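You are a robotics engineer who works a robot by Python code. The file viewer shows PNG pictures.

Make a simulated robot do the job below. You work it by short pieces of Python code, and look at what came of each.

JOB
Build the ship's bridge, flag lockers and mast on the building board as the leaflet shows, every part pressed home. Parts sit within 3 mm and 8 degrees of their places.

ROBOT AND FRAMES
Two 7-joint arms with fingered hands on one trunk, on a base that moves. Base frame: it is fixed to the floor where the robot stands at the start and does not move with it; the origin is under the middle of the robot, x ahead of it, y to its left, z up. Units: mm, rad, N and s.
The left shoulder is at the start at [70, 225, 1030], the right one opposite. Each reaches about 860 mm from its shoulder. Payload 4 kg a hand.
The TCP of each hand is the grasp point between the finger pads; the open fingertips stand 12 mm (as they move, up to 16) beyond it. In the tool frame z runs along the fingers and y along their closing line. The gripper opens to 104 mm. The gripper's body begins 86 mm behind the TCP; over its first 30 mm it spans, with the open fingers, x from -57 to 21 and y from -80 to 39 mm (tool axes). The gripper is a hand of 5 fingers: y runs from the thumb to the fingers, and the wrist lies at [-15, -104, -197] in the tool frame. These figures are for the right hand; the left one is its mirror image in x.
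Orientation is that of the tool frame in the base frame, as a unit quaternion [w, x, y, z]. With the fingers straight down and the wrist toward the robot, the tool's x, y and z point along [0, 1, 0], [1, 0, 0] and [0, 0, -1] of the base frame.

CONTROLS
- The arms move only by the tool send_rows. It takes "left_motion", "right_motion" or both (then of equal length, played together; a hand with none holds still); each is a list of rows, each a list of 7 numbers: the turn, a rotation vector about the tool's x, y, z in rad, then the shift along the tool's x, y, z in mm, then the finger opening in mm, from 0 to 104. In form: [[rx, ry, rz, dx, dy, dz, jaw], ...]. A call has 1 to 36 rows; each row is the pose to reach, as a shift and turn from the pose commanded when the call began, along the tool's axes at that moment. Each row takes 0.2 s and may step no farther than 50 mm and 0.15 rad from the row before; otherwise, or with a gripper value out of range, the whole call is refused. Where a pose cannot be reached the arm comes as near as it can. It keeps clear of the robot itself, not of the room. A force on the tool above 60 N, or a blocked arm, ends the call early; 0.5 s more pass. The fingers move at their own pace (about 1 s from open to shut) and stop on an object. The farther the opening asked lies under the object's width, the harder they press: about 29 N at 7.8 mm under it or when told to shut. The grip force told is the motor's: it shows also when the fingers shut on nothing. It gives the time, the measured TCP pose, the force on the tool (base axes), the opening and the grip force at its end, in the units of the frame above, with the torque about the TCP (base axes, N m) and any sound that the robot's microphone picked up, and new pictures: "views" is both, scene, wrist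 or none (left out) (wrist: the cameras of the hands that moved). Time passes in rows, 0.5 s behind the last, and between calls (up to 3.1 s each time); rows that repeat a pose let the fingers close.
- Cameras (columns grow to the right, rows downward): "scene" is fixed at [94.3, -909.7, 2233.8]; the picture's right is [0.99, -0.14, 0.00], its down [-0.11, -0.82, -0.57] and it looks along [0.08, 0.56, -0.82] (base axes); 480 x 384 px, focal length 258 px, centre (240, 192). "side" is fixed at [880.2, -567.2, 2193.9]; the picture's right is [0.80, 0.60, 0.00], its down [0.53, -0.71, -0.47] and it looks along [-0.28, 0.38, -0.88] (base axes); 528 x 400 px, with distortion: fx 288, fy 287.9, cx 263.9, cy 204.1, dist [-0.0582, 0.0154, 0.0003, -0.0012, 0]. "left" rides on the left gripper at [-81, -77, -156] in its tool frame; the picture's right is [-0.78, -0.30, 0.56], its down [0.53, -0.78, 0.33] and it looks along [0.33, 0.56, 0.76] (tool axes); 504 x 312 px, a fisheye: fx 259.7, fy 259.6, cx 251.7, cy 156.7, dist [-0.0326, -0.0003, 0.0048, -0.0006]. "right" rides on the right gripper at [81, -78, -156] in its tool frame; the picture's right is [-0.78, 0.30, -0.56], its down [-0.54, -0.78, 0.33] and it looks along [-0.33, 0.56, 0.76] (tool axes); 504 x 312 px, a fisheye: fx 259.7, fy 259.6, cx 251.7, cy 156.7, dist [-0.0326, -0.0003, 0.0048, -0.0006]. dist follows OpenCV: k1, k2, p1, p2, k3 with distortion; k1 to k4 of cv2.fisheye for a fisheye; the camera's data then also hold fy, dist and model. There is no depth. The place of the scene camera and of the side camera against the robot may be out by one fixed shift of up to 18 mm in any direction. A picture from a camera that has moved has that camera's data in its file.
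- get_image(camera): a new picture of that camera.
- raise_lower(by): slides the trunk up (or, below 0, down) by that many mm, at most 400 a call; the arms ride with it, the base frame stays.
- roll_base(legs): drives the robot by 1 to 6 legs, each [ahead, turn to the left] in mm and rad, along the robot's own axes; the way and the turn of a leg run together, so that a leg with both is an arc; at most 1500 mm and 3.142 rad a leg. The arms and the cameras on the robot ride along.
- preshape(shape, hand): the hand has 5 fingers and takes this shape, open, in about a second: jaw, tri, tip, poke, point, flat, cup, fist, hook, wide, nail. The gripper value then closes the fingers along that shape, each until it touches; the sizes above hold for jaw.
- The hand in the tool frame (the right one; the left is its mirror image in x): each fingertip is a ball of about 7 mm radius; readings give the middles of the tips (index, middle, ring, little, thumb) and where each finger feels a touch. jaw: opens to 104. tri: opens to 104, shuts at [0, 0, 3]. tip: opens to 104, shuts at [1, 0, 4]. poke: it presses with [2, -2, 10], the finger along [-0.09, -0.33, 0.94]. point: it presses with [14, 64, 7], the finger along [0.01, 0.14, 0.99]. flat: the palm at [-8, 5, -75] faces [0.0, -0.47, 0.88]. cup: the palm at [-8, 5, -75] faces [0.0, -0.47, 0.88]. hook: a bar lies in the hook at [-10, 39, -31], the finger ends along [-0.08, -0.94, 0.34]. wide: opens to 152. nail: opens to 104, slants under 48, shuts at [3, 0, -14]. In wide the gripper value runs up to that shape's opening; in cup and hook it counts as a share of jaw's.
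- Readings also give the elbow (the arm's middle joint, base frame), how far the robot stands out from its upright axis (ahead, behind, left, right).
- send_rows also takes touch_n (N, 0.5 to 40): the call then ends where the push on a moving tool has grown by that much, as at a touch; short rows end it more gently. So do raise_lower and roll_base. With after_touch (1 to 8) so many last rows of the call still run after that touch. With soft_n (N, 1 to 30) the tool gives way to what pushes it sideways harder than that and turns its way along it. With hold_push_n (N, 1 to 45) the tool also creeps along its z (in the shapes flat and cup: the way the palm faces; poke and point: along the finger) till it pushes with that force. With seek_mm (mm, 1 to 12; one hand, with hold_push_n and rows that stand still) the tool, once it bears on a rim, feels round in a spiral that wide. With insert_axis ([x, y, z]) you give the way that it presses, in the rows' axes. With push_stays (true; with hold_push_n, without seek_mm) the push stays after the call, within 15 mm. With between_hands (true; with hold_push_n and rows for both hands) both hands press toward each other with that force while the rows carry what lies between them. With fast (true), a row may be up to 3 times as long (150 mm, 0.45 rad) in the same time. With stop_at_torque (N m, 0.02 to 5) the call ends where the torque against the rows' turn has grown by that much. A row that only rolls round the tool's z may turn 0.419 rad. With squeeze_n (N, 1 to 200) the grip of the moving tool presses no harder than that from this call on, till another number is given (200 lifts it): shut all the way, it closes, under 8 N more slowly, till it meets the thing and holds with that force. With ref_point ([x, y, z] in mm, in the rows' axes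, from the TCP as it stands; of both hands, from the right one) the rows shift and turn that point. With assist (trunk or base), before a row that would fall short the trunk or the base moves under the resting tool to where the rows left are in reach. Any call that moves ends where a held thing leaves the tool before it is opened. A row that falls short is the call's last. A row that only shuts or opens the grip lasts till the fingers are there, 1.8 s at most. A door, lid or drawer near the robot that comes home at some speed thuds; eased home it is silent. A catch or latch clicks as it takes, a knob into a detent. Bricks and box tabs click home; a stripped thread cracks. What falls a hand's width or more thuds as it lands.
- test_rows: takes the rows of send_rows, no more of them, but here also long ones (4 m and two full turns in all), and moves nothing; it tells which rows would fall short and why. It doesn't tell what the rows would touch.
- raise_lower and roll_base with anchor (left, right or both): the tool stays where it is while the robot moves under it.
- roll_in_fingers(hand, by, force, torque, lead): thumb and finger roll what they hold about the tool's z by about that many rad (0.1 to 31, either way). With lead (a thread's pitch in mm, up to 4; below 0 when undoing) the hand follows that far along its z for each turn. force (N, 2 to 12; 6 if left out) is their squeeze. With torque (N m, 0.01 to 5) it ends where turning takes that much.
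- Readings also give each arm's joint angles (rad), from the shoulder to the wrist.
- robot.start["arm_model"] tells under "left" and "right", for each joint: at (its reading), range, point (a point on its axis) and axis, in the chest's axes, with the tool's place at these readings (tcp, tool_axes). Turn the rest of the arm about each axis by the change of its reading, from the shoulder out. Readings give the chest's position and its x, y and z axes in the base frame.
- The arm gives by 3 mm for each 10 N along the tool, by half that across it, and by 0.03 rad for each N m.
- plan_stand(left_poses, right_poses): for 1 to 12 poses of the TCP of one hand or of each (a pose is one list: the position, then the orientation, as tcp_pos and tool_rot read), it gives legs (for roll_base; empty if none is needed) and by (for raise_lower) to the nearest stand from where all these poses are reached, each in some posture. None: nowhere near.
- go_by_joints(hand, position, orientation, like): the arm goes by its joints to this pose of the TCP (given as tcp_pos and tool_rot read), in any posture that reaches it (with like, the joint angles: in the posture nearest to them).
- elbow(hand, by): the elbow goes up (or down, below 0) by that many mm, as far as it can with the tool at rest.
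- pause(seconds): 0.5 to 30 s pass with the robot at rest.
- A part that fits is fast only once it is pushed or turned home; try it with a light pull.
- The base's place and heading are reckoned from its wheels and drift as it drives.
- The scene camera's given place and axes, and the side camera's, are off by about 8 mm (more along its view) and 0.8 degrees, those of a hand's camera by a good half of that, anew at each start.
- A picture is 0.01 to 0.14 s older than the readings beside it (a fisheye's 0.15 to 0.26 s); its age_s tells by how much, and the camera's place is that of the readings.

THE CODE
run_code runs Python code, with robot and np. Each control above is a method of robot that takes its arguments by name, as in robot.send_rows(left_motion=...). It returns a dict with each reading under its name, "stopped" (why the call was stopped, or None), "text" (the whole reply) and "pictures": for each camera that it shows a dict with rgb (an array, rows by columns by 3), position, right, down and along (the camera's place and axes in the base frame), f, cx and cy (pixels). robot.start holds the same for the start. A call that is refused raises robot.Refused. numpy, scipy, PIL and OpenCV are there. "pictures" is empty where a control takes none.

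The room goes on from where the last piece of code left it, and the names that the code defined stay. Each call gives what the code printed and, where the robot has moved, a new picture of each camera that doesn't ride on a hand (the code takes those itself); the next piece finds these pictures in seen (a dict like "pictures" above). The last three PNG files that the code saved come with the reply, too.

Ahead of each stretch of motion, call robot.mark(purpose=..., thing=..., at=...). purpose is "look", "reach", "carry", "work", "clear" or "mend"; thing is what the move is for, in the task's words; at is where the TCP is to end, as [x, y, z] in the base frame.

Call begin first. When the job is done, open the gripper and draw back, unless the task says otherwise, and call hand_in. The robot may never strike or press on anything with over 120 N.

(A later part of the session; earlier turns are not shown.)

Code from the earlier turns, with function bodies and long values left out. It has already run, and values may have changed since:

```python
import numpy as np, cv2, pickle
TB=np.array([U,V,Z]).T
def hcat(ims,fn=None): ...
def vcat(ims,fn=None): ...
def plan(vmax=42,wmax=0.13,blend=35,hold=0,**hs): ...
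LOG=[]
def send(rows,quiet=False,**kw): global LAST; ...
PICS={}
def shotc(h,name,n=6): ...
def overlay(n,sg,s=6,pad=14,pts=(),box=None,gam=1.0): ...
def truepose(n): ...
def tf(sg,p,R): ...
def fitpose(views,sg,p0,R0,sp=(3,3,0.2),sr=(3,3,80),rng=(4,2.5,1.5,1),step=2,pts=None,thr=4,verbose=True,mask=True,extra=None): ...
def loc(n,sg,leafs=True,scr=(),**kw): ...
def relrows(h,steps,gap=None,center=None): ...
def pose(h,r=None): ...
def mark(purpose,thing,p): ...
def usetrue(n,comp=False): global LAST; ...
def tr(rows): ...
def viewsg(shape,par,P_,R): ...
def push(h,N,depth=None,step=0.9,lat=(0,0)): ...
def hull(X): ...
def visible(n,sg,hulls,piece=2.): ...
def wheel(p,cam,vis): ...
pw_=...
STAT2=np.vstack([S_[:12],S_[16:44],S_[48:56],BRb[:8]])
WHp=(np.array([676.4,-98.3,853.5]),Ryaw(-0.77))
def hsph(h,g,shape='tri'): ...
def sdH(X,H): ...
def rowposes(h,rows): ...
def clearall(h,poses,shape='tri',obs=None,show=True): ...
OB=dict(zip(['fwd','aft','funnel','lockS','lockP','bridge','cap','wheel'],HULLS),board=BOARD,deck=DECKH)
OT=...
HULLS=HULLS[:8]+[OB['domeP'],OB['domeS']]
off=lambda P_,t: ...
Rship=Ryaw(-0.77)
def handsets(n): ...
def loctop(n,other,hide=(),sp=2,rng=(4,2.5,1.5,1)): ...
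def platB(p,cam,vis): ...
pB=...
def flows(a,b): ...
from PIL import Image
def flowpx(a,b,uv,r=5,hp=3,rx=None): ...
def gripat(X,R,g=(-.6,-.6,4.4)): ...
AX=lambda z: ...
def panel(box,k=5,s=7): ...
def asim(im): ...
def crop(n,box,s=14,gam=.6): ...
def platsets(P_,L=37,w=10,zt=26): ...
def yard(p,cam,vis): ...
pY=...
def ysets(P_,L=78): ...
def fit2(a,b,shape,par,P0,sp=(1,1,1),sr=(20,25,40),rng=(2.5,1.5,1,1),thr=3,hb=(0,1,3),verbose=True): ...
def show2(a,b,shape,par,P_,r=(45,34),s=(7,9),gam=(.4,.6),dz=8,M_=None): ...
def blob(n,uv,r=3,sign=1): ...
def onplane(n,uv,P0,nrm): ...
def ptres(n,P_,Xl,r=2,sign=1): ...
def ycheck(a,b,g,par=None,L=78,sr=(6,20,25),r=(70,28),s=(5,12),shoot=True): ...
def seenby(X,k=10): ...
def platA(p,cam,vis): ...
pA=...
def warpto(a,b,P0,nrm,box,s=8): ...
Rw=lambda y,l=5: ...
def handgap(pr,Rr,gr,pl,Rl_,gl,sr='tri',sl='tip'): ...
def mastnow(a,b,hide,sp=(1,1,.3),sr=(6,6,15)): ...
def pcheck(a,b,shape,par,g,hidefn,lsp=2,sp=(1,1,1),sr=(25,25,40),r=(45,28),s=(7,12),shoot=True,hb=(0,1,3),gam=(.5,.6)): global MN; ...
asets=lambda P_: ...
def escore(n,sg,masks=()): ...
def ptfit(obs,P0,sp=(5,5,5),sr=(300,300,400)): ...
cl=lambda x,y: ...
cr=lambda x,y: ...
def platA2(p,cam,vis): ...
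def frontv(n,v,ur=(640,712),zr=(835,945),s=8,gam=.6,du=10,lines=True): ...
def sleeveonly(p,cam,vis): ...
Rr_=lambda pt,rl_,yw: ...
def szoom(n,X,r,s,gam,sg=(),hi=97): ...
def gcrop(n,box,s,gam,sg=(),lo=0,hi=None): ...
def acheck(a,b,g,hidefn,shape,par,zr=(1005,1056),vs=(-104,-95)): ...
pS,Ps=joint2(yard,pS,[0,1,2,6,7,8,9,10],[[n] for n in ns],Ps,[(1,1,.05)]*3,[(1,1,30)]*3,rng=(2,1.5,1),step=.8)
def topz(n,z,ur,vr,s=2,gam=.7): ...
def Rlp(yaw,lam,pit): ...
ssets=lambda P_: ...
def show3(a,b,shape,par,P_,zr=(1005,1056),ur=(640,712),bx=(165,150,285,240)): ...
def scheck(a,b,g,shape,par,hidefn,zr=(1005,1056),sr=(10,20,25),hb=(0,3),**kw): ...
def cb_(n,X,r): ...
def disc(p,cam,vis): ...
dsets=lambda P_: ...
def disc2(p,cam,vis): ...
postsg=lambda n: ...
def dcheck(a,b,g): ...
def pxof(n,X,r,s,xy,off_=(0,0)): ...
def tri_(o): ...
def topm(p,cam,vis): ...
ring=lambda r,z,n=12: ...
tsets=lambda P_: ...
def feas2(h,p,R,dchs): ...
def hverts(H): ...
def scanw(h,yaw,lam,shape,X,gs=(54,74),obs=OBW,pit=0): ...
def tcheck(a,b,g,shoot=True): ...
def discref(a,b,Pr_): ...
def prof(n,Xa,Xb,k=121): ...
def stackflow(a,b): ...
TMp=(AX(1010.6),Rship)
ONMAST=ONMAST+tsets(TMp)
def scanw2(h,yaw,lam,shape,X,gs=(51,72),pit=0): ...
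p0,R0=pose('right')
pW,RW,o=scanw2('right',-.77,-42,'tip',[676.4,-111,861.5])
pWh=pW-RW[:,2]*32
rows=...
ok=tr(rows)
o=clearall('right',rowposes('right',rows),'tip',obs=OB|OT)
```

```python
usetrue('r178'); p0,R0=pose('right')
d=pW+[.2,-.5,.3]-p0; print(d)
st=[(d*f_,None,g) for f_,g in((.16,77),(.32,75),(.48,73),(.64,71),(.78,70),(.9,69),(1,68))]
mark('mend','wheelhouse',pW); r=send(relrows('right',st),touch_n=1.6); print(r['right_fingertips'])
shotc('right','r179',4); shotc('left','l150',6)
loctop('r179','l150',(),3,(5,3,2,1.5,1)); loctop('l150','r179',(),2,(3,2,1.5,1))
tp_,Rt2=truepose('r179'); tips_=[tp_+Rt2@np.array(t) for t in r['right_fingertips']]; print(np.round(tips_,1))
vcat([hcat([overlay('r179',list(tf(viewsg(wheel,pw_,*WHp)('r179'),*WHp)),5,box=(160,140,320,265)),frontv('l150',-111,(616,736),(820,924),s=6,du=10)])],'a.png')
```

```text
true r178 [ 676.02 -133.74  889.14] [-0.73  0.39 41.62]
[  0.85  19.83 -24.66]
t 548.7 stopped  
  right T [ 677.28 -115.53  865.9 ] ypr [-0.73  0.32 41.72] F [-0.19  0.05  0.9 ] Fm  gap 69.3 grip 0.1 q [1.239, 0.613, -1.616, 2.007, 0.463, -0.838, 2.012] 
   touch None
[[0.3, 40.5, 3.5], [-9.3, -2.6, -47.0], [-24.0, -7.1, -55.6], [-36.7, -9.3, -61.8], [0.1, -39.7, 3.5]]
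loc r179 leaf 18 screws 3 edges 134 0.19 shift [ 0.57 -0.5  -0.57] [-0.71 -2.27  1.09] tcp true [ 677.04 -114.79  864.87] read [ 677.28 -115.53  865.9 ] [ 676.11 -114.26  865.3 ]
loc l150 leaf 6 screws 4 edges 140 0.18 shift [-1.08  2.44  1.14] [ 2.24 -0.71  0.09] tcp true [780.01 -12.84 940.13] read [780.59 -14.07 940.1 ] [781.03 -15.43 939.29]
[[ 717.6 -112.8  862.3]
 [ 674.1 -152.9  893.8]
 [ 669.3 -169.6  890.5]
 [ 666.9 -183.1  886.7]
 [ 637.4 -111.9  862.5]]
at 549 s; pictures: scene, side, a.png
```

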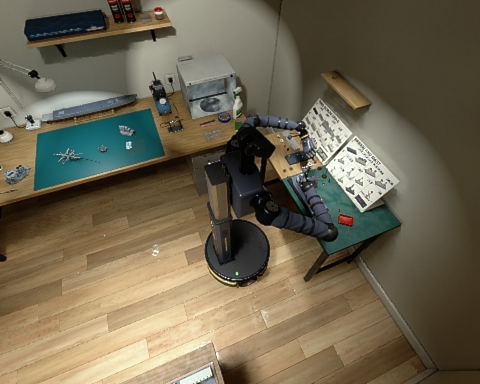

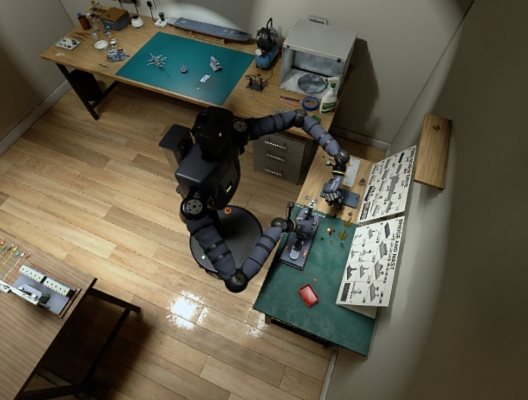

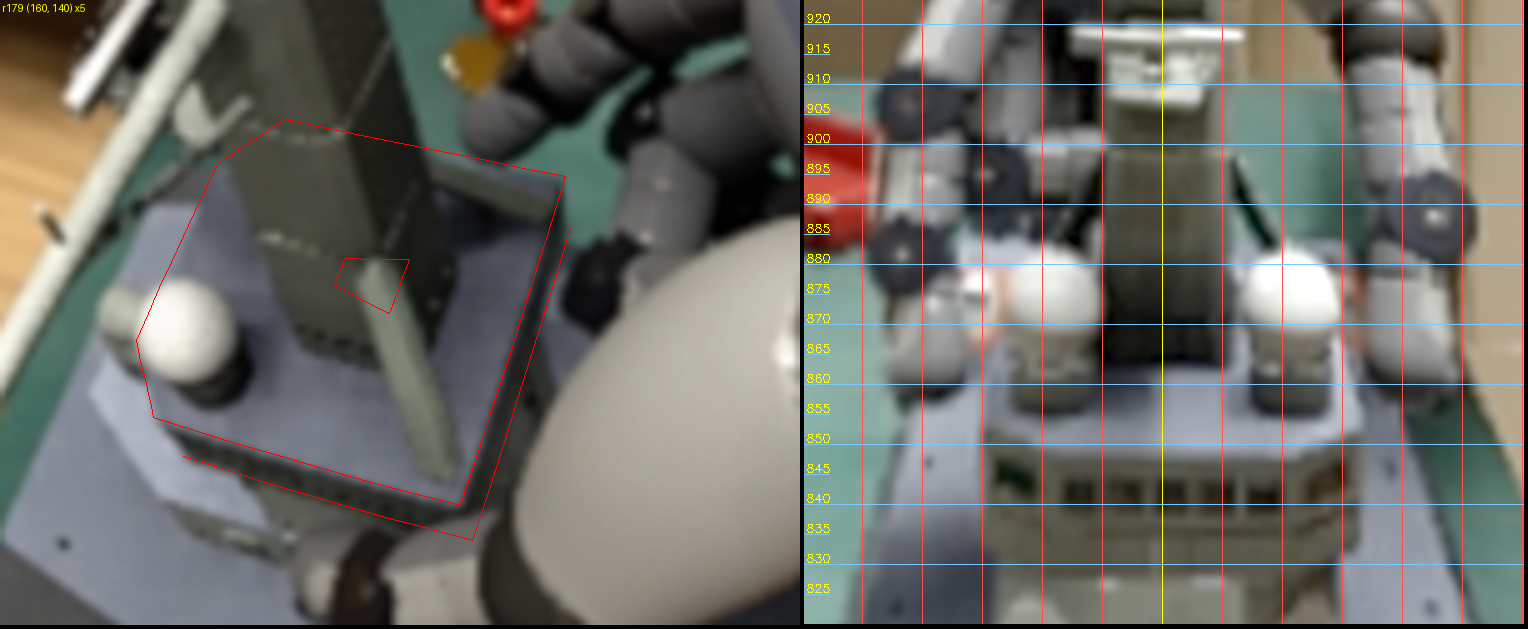

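```python
usetrue('r179')
mark('mend','wheelhouse',pose('right')[0]+[0,0,-3])
r=send(relrows('right',[([-.3,.5,-1.2],None,62),([-.3,.5,-1.2],None,0),([-.3,.5,-1.2],None,0),([-.3,.5,-1.2],None,0)]),squeeze_n=9); print(r['right_fingertips'])
shotc('left','l151',6); loc('l151',visible('l151',STAT2,HULLS),True,sp=2,rng=(3,2,1.5,1)); stackflow('l150','l151')
if r['right_touch'] and r['right_touch'][0] and r['right_touch'][4] and not any(r['right_touch'][1:4]):
    r=push('right',5.0,depth=6.3,step=.7); print([l for l in r['text'].split('\n') if 'heard' in l or 'mean' in l])
    shotc('left','l152',6); shotc('right','r180',4); loc('l152',visible('l152',STAT2,HULLS),True,sp=2,rng=(3,2,1.5,1)); stackflow('l151','l152')
    vcat([hcat([frontv(n,-85,(626,726),(810,1060),s=4,lines=False) for n in('l150','l151','l152')])],'a.png')
```

```text
true r179 [ 677.04 -114.79  864.87] [-0.75  0.23 41.61]
t 551.0 stopped  
  right T [ 676.56 -115.13  864.5 ] ypr [-0.84  0.28 41.61] F [1.66 1.93 0.1 ] Fm [ 1.03  1.15 -0.21] gap 50.2 grip 9.6 q [1.236, 0.613, -1.616, 2.005, 0.457, -0.834, 2.012] 
   touch [[0.1, 27.7, 3.9], None, None, None, [0.4, -28.5, 2.5]]
[[-0.1, 32.2, 3.2], [-8.5, -3.2, -55.8], [-24.4, -7.1, -62.7], [-35.4, -8.1, -67.6], [-0.5, -34.9, 2.4]]
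loc l151 leaf 6 screws 5 edges 140 0.2 shift [-1.13  2.46  1.02] [ 2.16 -0.81 -0.01] tcp true [780.13 -12.57 939.97] read [780.12 -13.53 940.3 ] [781.22 -15.17 939.22]
  topmast du,dz [0.65 0.05] +- [0.08 0.12]
     disc du,dz [0.19 0.21] +- [0.04 0.07]
 longyard du,dz [0.59 0.25] +- [0.1  0.09]
    platB du,dz [0.13 1.02] +- [0.24 0.11]
     mast du,dz [0.04 0.12] +- [0.07 0.04]
    domeP du,dz [0.08 0.38] +- [0.08 0.07]
   wheelh du,dz [-0.1   0.33] +- [0.09 0.11]
  wheelh2 du,dz [0.02 0.33] +- [0.13 0.12]
   bridge du,dz [0.22 0.76] +- [0.23 0.17]
     lamp du,dz [-0.14  0.27] +- [0.11 0.09]
     deck du,dz [0.11 0.09] +- [0.05 0.06]
t 553.0 stopped stopped in row 8 (right hand): the force on the tool changed by as much as was asked; the  HEARD snap
  right T [ 677.   -115.04  864.3 ] ypr [-0.84  0.28 41.61] F [0.58 0.98 2.4 ] Fm  gap 50.1 grip 9.0 q [1.232, 0.611, -1.614, 2.0, 0.459, -0.833, 2.007] 
   touch [[0.0, 26.2, 3.9], None, None, None, [0.3, -28.9, 3.6]]
moved [ 0.44  0.09 -0.2 ]
['heard: snap']
loc l152 leaf 5 screws 7 edges 148 0.18 shift [-1.07  2.58  0.84] [ 2.53 -1.02  0.51] tcp true [779.86 -12.8  939.93] read [779.73 -13.84 940.5 ] [780.79 -15.58 939.42]
  topmast du,dz [-0.03  0.1 ] +- [0.08 0.11]
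     disc du,dz [-0.    0.08] +- [0.05 0.1 ]
 longyard du,dz [0.24 0.03] +- [0.05 0.05]
    platB du,dz [-0.    0.07] +- [0.2  0.11]
     mast du,dz [ 0.07 -0.35] +- [0.1  0.07]
    domeP du,dz [ 0.23 -0.15] +- [0.04 0.04]
   wheelh du,dz [ 0.19 -0.14] +- [0.07 0.1 ]
  wheelh2 du,dz [ 0.32 -0.24] +- [0.05 0.06]
   bridge du,dz [ 0.46 -0.52] +- [0.19 0.13]
     lamp du,dz [ 0.29 -0.02] +- [0.08 0.07]
     deck du,dz [0.11 0.05] +- [0.05 0.06]
at 553 s; pictures: scene, side, a.png
```

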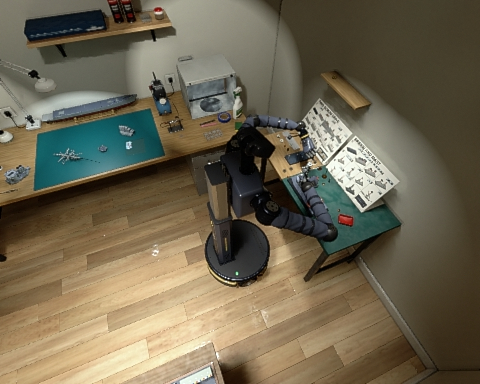

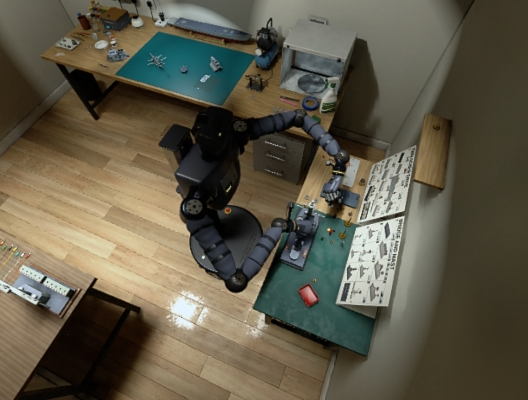

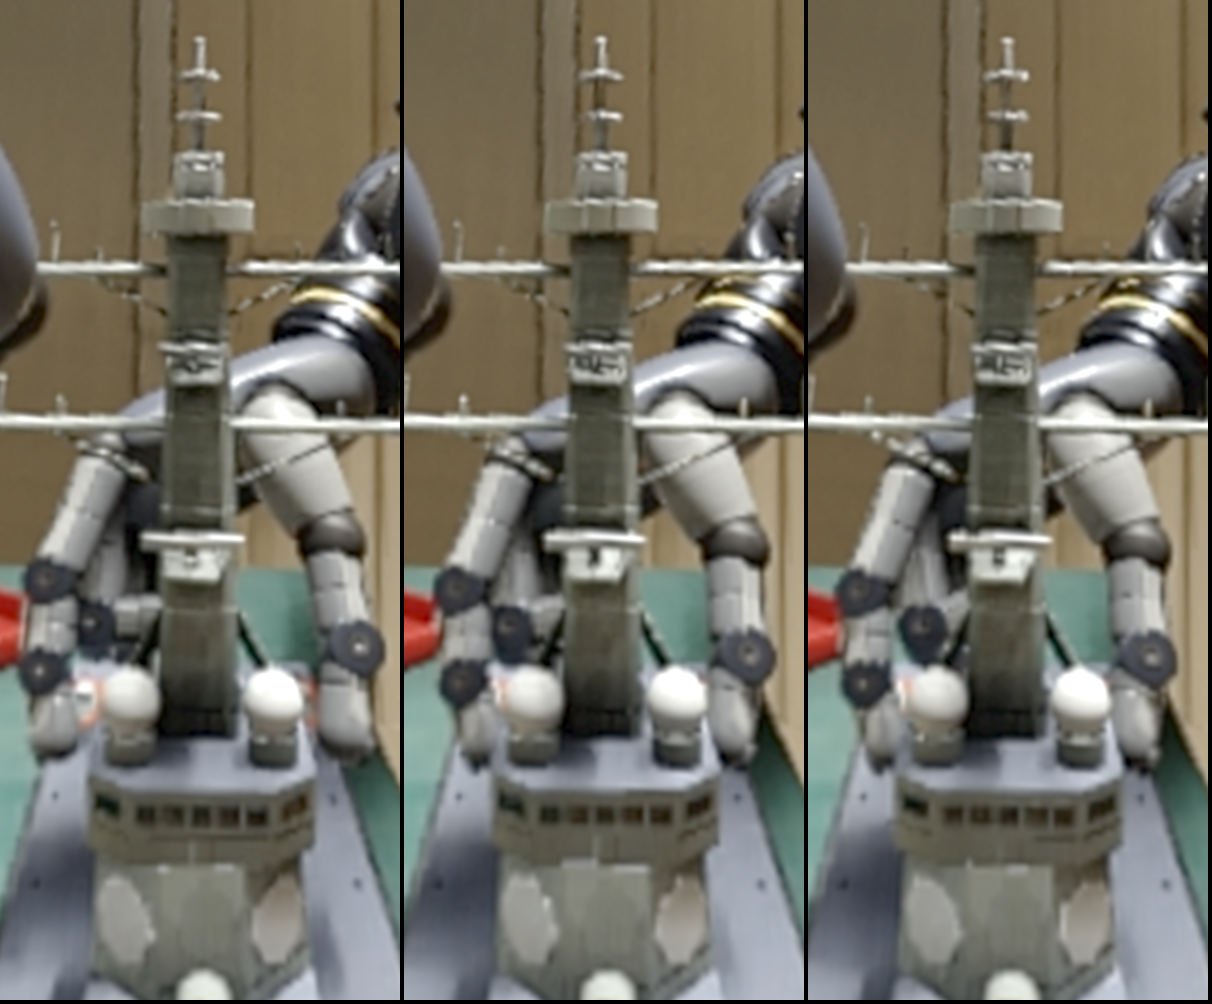

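```python
mark('work','wheelhouse',pose('right')[0]+[0,0,3])
def Fm_(r): return TB.T@np.array(r['right_mean force'])
r=send(relrows('right',[([.15,.3,.9],None)]+[([.3,.6,1.8],None)]*4))
f0=Fm_(r)[2]; print('mean',Fm_(r))
if f0>-1.6 and 'heard' not in r['text']:
    r=send(relrows('right',[([0,0,z],None) for z in np.arange(.5,4.1,.5)]),touch_n=float(np.clip(f0+2.1,1.2,3.5)))
    print([l for l in r['text'].split('\n') if 'heard' in l or 'mean' in l or 'stopped' in l])
shotc('left','l153',6); shotc('right','r181',4); loc('l153',visible('l153',STAT2,HULLS),True,sp=2,rng=(3,2,1.5,1)); stackflow('l152','l153')
vcat([hcat([frontv(n,-85,(626,726),(800,930),s=7,lines=False) for n in('l152','l153')])],'a.png')
```

```text
t 554.0 stopped  
  right T [ 677.09 -115.07  864.4 ] ypr [-0.85  0.46 41.66] F [ 0.16  0.58 -0.4 ] Fm [ 0.15  1.13 -0.07] gap 50.0 grip 9.2 q [1.234, 0.611, -1.613, 2.002, 0.463, -0.838, 2.009] 
   touch [[-0.1, 26.8, 4.4], None, None, None, [-1.4, -29.6, 2.9]]
mean [ 0.15  1.13 -0.07]
t 555.8 stopped stopped in row 6 (right hand): the force on the tool changed by as much as was asked; the  
  right T [ 677.03 -114.53  864.6 ] ypr [-0.94  0.49 41.63] F [ 0.28 -0.49 -0.3 ] Fm  gap 49.5 grip 9.1 q [1.232, 0.609, -1.609, 2.004, 0.461, -0.841, 2.007] 
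   touch [[-1.1, 27.1, 3.5], None, None, None, [-1.5, -30.0, 2.9]]
["stopped in row 6 (right hand): the force on the tool changed by as much as was asked; the commanded pose now lies on the row's line, as far along as the tool got"]
loc l153 leaf 6 screws 6 edges 142 0.18 shift [-1.45  2.25  1.75] [ 4.02 -1.49  0.33] tcp true [779.9  -12.98 940.41] read [780.16 -13.75 940.4 ] [781.23 -15.49 939.19]
  topmast du,dz [-0.52 -0.2 ] +- [0.11 0.17]
     disc du,dz [-0.17 -0.3 ] +- [0.08 0.14]
 longyard du,dz [-0.52 -0.32] +- [0.08 0.09]
    platB du,dz [-0.07 -0.43] +- [0.19 0.1 ]
     mast du,dz [ 0.   -0.05] +- [0.07 0.05]
    domeP du,dz [-0.18 -0.39] +- [0.06 0.05]
   wheelh du,dz [-0.04 -0.69] +- [0.1  0.12]
  wheelh2 du,dz [ 0.01 -0.42] +- [0.06 0.06]
   bridge du,dz [-0.06 -0.34] +- [0.15 0.11]
     lamp du,dz [ 0.02 -0.45] +- [0.1  0.09]
     deck du,dz [-0.14 -0.36] +- [0.06 0.07]
at 556 s; pictures: scene, side, a.png
```

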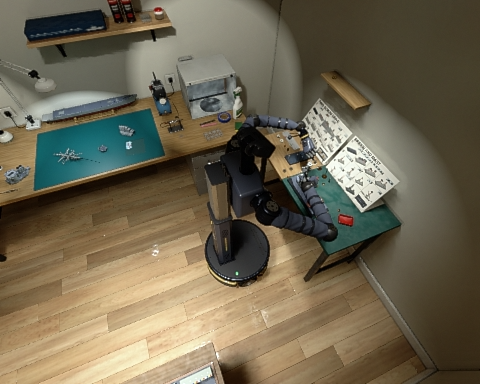

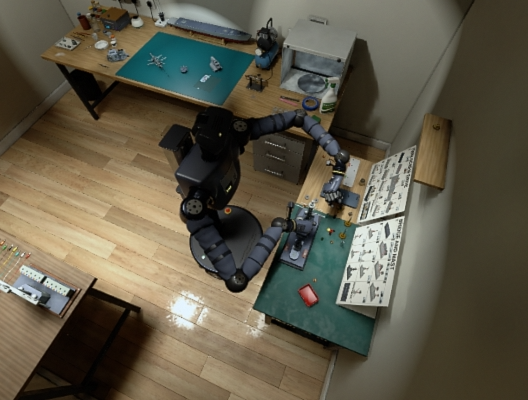

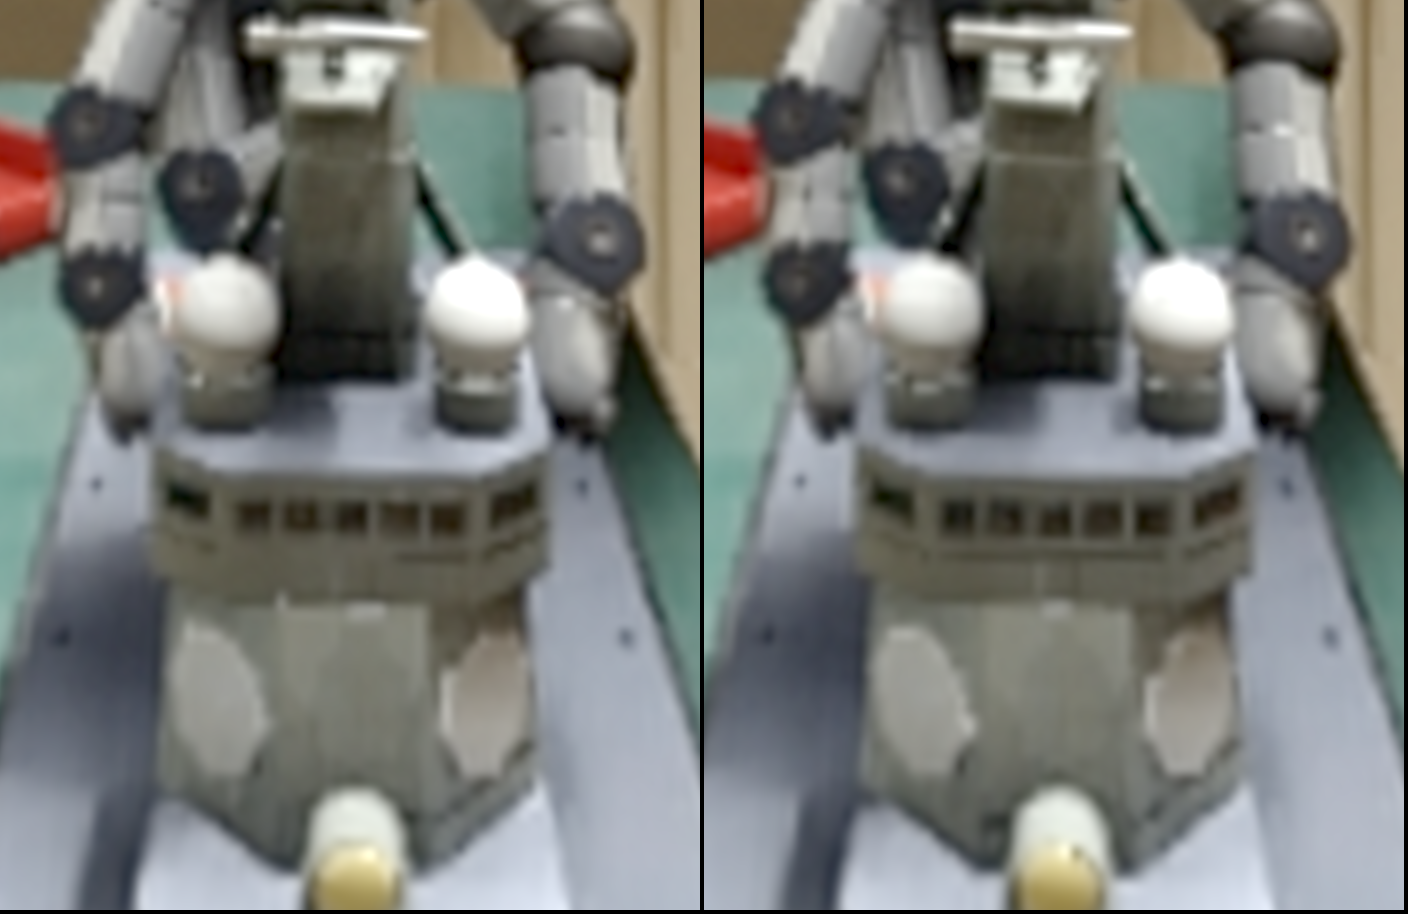

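```python
import json
def mf_(i,h):
    d={l.split(': ')[0]:l.split(': ',1)[1] for l in LOG[i].split('\n') if ': ' in l}
    if h+'_mean force' not in d or h+'_touch' not in d: return None
    p=TB.T@np.array(json.loads(d[h+'_tcp_pos'])); return d['time'],p.round().astype(int).tolist(),d[h+'_finger_gap'],json.loads(d[h+'_mean force'])[2],d.get('heard','')
for i in range(len(LOG)):
    for h in('right','left'):
        try: o=mf_(i,h)
        except Exception as e: o=None
        if o and float(o[2])>40 : print(i,h,o)
loctop('r180','l152',(),3,(3,2,1.5,1)); loctop('r181','l153',(),3,(3,2,1.5,1))
```

```text
4 right ('21.1', [638, -482, 778], '49.0', 0.07, '')
7 right ('28.1', [674, -111, 812], '48.9', 13.45, 'snap')
8 right ('29.2', [674, -111, 812], '48.9', 12.64, '')
9 right ('30.3', [675, -113, 813], '48.9', -0.13, '')
86 left ('185.4', [708, 383, 788], '45.3', 0.08, '')
88 left ('190.3', [679, -97, 858], '43.0', -0.6, '')
90 left ('193.8', [677, -96, 845], '43.0', -2.42, '')
107 left ('233.1', [691, 275, 774], '48.9', 0.14, '')
108 left ('236.4', [679, -99, 879], '48.6', -0.28, '')
109 left ('237.5', [679, -99, 869], '48.6', -0.27, '')
111 left ('240.0', [680, -99, 867], '48.5', -0.2, 'pop')
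112 left ('241.5', [680, -98, 874], '48.4', -0.34, '')
114 left ('248.6', [676, -99, 841], '66.5', 7.25, '')
116 left ('251.0', [677, -98, 842], '46.6', 0.19, '')
145 right ('323.6', [676, -102, 844], '47.7', 0.18, '')
237 right ('551.0', [676, -115, 864], '50.2', -0.21, '')
239 right ('554.0', [676, -115, 864], '50.0', -0.07, '')
loc r180 leaf 18 screws 4 edges 140 0.18 shift [ 0.01  0.02 -0.85] [-1.58 -0.67  0.95] tcp true [ 677.59 -113.52  862.43] read [ 677.   -115.04  864.3 ] [ 677.51 -113.34  863.3 ]
loc r181 leaf 18 screws 4 edges 135 0.17 shift [-0.46 -0.66 -0.41] [-0.86 -0.53  1.41] tcp true [ 677.48 -112.65  863.41] read [ 677.03 -114.53  864.6 ] [ 677.91 -111.94  863.81]
at 556 s; pictures: none, as the robot has not moved
```

```python
mark('work','wheelhouse',pose('right')[0]+[0,0,2])
r=send(relrows('right',[([0,0,.8],None),([0,0,1.5],None)]+[([0,0,2.0],None)]*5))
print('mean',Fm_(r),[l for l in r['text'].split('\n') if 'heard' in l or 'stopped' in l])
shotc('left','l154',6); shotc('right','r182',4); loc('l154',visible('l154',STAT2,HULLS),True,sp=2,rng=(3,2,1.5,1)); stackflow('l153','l154'); loctop('r182','l154',(),3,(3,2,1.5,1))
vcat([hcat([frontv(n,-85,(626,726),(800,930),s=7,lines=False) for n in('l153','l154')])],'a.png')
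```

```text
t 557.3 stopped  
  right T [ 677.   -114.63  865.7 ] ypr [-0.81  0.37 41.54] F [-1.22  1.99 -4.7 ] Fm [-0.69  1.82 -4.01] gap 49.4 grip 9.1 q [1.234, 0.611, -1.609, 2.005, 0.466, -0.843, 2.005] 
   touch [[-1.5, 26.8, 4.1], None, None, None, [-1.7, -29.4, 2.5]]
mean [-0.69  1.82 -4.01] []
loc l154 leaf 6 screws 6 edges 139 0.19 shift [-0.91  1.98  1.39] [1.56 0.47 0.24] tcp true [780.3  -12.48 940.  ] read [780.34 -13.48 940.2 ] [781.18 -14.57 938.92]
  topmast du,dz [0.33 0.09] +- [0.13 0.18]
     disc du,dz [0.01 0.26] +- [0.06 0.11]
 longyard du,dz [-0.1   0.31] +- [0.06 0.06]
    platB du,dz [-0.01  0.2 ] +- [0.09 0.05]
     mast du,dz [-0.1   0.44] +- [0.1  0.07]
    domeP du,dz [-0.04  0.49] +- [0.07 0.05]
   wheelh du,dz [-0.06  0.72] +- [0.09 0.11]
  wheelh2 du,dz [-0.26  0.56] +- [0.06 0.06]
   bridge du,dz [-0.52  0.89] +- [0.14 0.09]
     lamp du,dz [-0.22  0.64] +- [0.12 0.1 ]
     deck du,dz [0.04 0.31] +- [0.05 0.06]
loc r182 leaf 18 screws 3 edges 137 0.2 shift [ 0.21 -0.27 -0.88] [-1.47 -1.26  2.74] tcp true [ 677.83 -113.11  864.29] read [ 677.   -114.63  865.7 ] [ 677.53 -112.78  865.14]
at 557 s; pictures: scene, side, a.png
```

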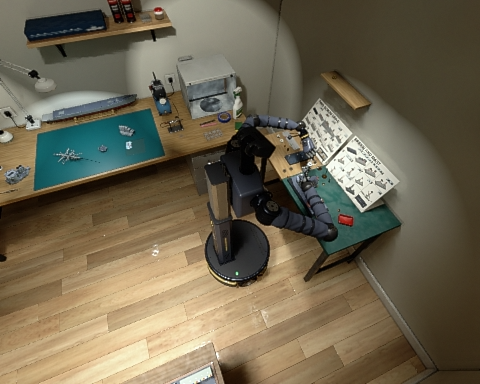

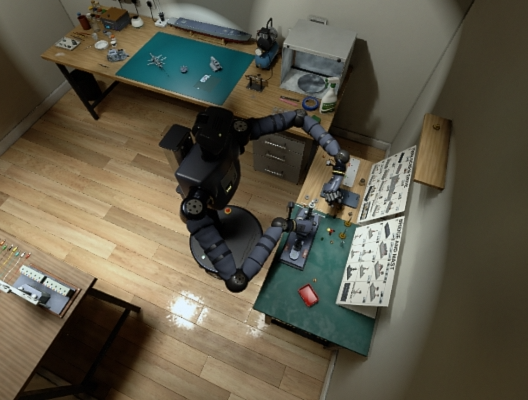

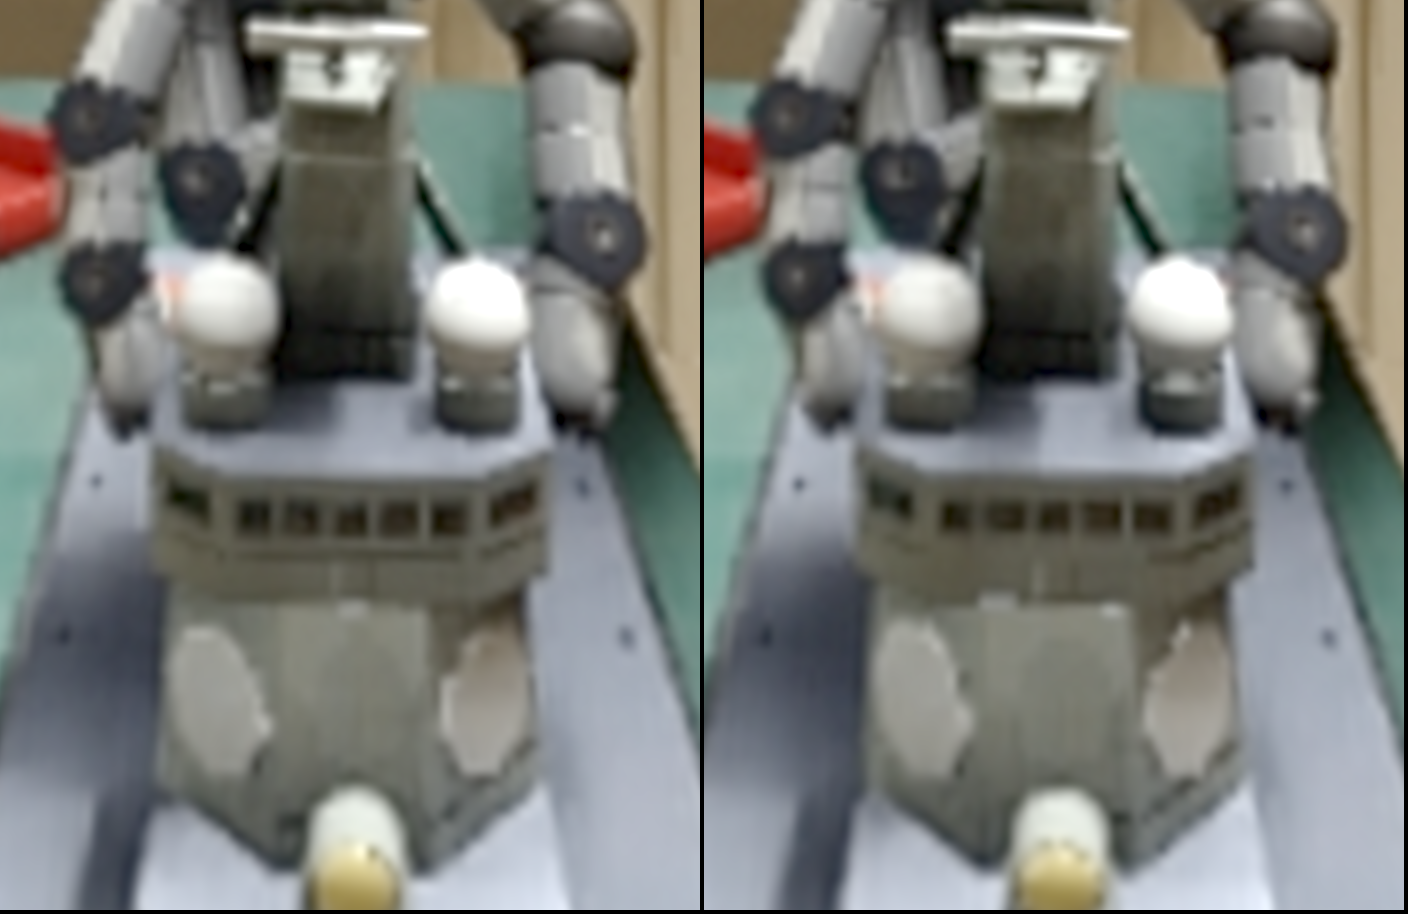

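```python
mark('clear','wheelhouse',pose('right')[0]+[0,.5,-2])
r=send(relrows('right',[([0,.3,-1.2],None,0),([0,.6,-2.2],None,0),([0,.6,-2.2],None,0),([0,.6,-2.2],None,72),([0,.6,-2.2],None,72)]))
print([l for l in r['text'].split('\n') if 'heard' in l or 'stopped' in l or 'mean' in l])
shotc('left','l155',6); shotc('right','r183',6); loc('l155',visible('l155',STAT2,HULLS),True,sp=2,rng=(3,2,1.5,1)); stackflow('l154','l155'); loctop('r183','l155',(),3,(3,2,1.5,1))
vcat([Image.fromarray(np.asarray(PICS['r183']['rgb']).astype(np.uint8)[:, :330]).resize((1320,1248),Image.BICUBIC)],'a.png')
vcat([hcat([frontv('l155',-104,(586,766),(800,1065),s=5,lines=False)])],'b.png')
```

```text
t 559.6 stopped  
  right T [ 678.23 -113.93  865.1 ] ypr [-0.84  0.28 41.61] F [ 0.12 -1.07  0.8 ] Fm [-0.44  0.09 -0.43] gap 72.1 grip 0.1 q [1.232, 0.609, -1.607, 2.0, 0.464, -0.838, 2.004] 
   touch None
['left_mean force: [-0.09, 0.11, -0.01]', 'right_mean force: [-0.45, -0.03, -0.43]']
loc l155 leaf 7 screws 7 edges 164 0.18 shift [-0.81  2.5   0.41] [-2.04  0.93  0.84] tcp true [780.07 -12.48 939.76] read [779.94 -13.79 940.4 ] [780.76 -14.96 939.1 ]
  topmast du,dz [ 0.02 -0.04] +- [0.06 0.08]
     disc du,dz [ 0.02 -0.04] +- [0.04 0.08]
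 longyard du,dz [ 0.21 -0.14] +- [0.06 0.07]
    platB du,dz [0.13 0.21] +- [0.2  0.11]
     mast du,dz [ 0.1  -0.47] +- [0.12 0.07]
    domeP du,dz [ 0.14 -0.27] +- [0.11 0.09]
   wheelh du,dz [ 0.08 -0.19] +- [0.08 0.11]
  wheelh2 du,dz [ 0.3  -0.28] +- [0.06 0.06]
   bridge du,dz [ 0.09 -0.15] +- [0.29 0.21]
     lamp du,dz [ 0.15 -0.5 ] +- [0.08 0.07]
     deck du,dz [-0.06 -0.06] +- [0.04 0.04]
loc r183 leaf 18 screws 3 edges 131 0.16 shift [-0.15 -0.07 -1.79] [-0.31 -2.66  1.92] tcp true [ 678.03 -112.78  863.26] read [ 678.23 -113.93  865.1 ] [ 677.8  -112.81  864.87]
at 560 s; pictures: scene, side, a.png, b.png
```

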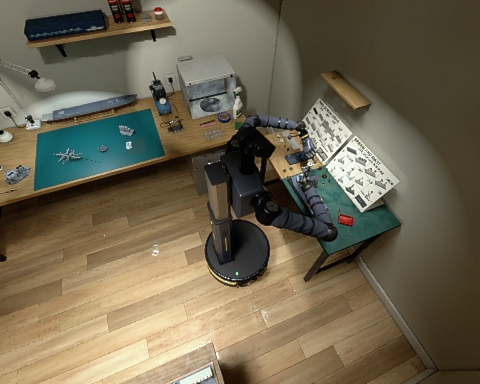

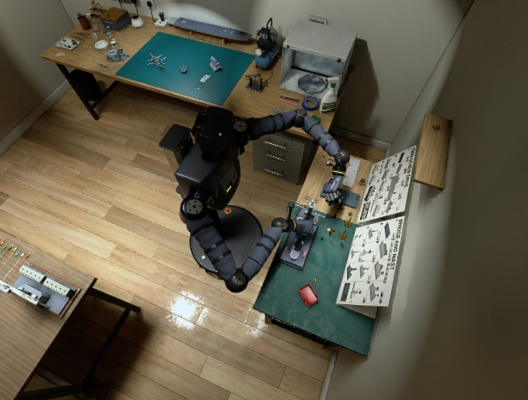

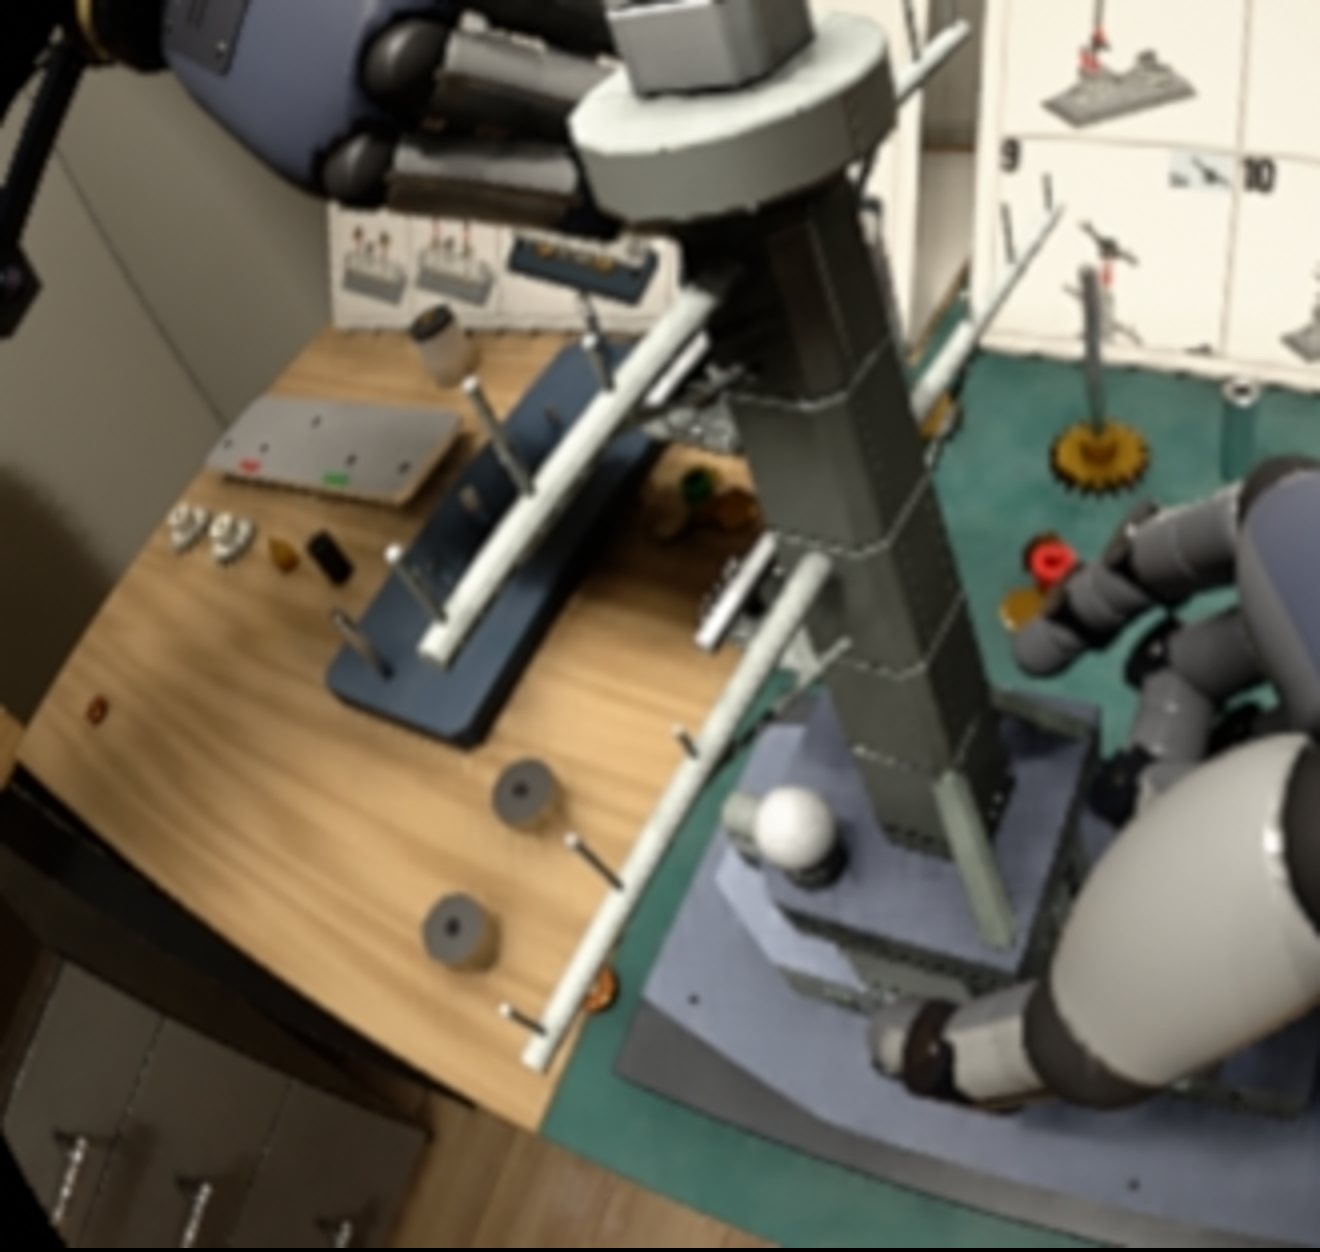

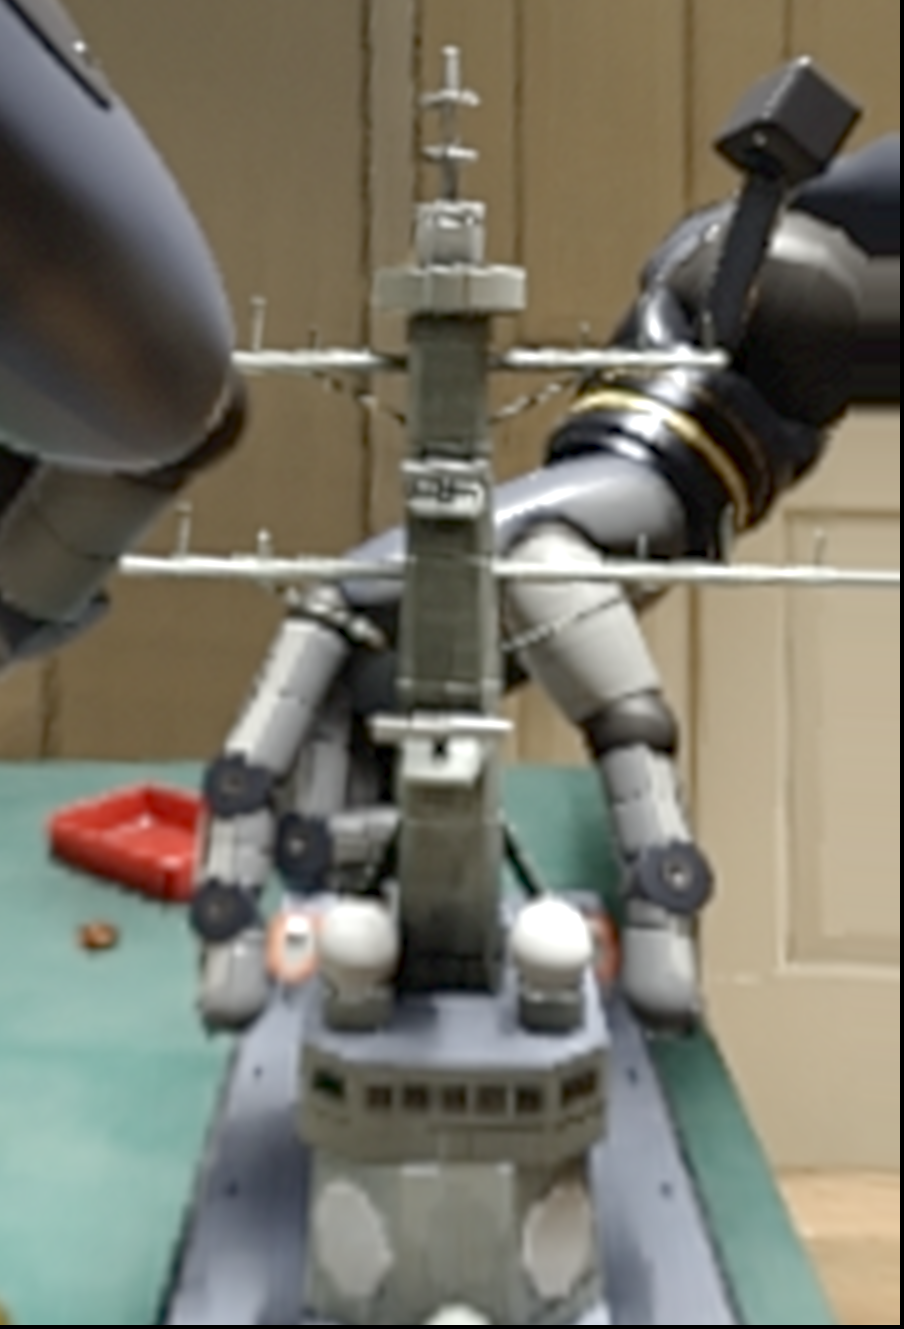

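```python
print(pY,pB,pA)
def onz_(n,uv,z): return onplane(n,np.array(uv,float),np.array([0,0,z]),np.array([0,0,1.]))
n='r183'
for k,(uv,z) in dict(short_near=((432/4,648/4),993),short_far=((958/4,32/4),993),long_near=((534/4,1060/4),951.5),long_far=((1062/4,208/4),951.5)).items(): print(k,np.round(onz_(n,uv,z)-AX(z),1))
for k,par,z in(('long',pY,929.4),('short',pS,977.4)):
    P0_=(AX(z),Rship)
    P_=fitpose(['r183','l155'],viewsg(yard,par,*P0_),*P0_,sp=(1,1,1),sr=(20,20,80),rng=(6,4,2.5,1.5,1),step=1.5,mask=False,thr=3)
    print(k,off(P_,P0_)); globals()['fin_'+k]=P_
P0_=(AX(903.3),Rship); fin_B=fitpose(['r183','l155'],viewsg(platB,pB,*P0_),*P0_,sp=(1,1,1),sr=(20,20,80),rng=(3,2.5,1.5,1),step=1.5,mask=False,thr=3); print('B',off(fin_B,P0_))
sg_=np.vstack([tf(viewsg(yard,pY,*fin_long)(n),*fin_long),tf(viewsg(yard,pS,*fin_short)(n),*fin_short),tf(viewsg(platB,pB,*fin_B)(n),*fin_B)])
vcat([overlay(n,list(sg_),5,box=(90,0,290,280))],'a.png')
vcat([hcat([frontv('l155',-70,(652,700),(905,935),s=16,du=5),frontv('l155',-79,(652,700),(955,985),s=16,du=5)])],'b.png')
```

```text
[23.46 17.91 17.6   2.38 18.8  18.8   9.18  7.   20.79  1.78  1.38 76.  ] [26.09 18.99 18.82  2.7  19.09 20.08  9.09  7.29 24.81 21.59 12.    1.43 14.5   7.83] [22.11 16.99 16.25  2.3  17.6  17.6   8.83  7.06 17.27 19.86  9.    1.4  14.    7.  ]
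short_near [-54.1   1.1   0. ]
short_far [48.7 -3.7  0. ]
long_near [-75.3   5.5   0. ]
long_far [71.5 -9.   0. ]
pose [ 675.59 -104.1   930.44] ypr [-1.85 -0.37 -0.76] d [ -0.61   0.1    1.04 -13.49  -6.23 -18.83] sd [0.07 0.08 0.06 4.04 1.19 1.15] [(220, 0.32), (128, 0.39)]
long (array([-0.61,  0.1 ,  1.04]), array([-0.77, -0.36, -1.08]))
pose [ 673.53 -106.93  978.1 ] ypr [-2.48 -0.04 -3.21] d [ -2.67  -2.73   0.7  -55.94   0.9  -29.94] sd [0.12 0.09 0.07 4.59 2.09 2.72] [(221, 0.2), (76, 0.46)]
short (array([-2.67, -2.73,  0.7 ]), array([-3.21,  0.05, -1.72]))
pose [ 676.29 -103.96  904.58] ypr [-4.89 -1.07  0.94] d [  0.09   0.24   1.28  15.5  -19.44 -71.7 ] sd [0.12 0.12 0.12 3.98 4.63 6.41] [(152, 0.29), (55, 0.48)]
B (array([0.09, 0.24, 1.28]), array([ 0.89, -1.11, -4.11]))
at 560 s; pictures: a.png, b.png
```

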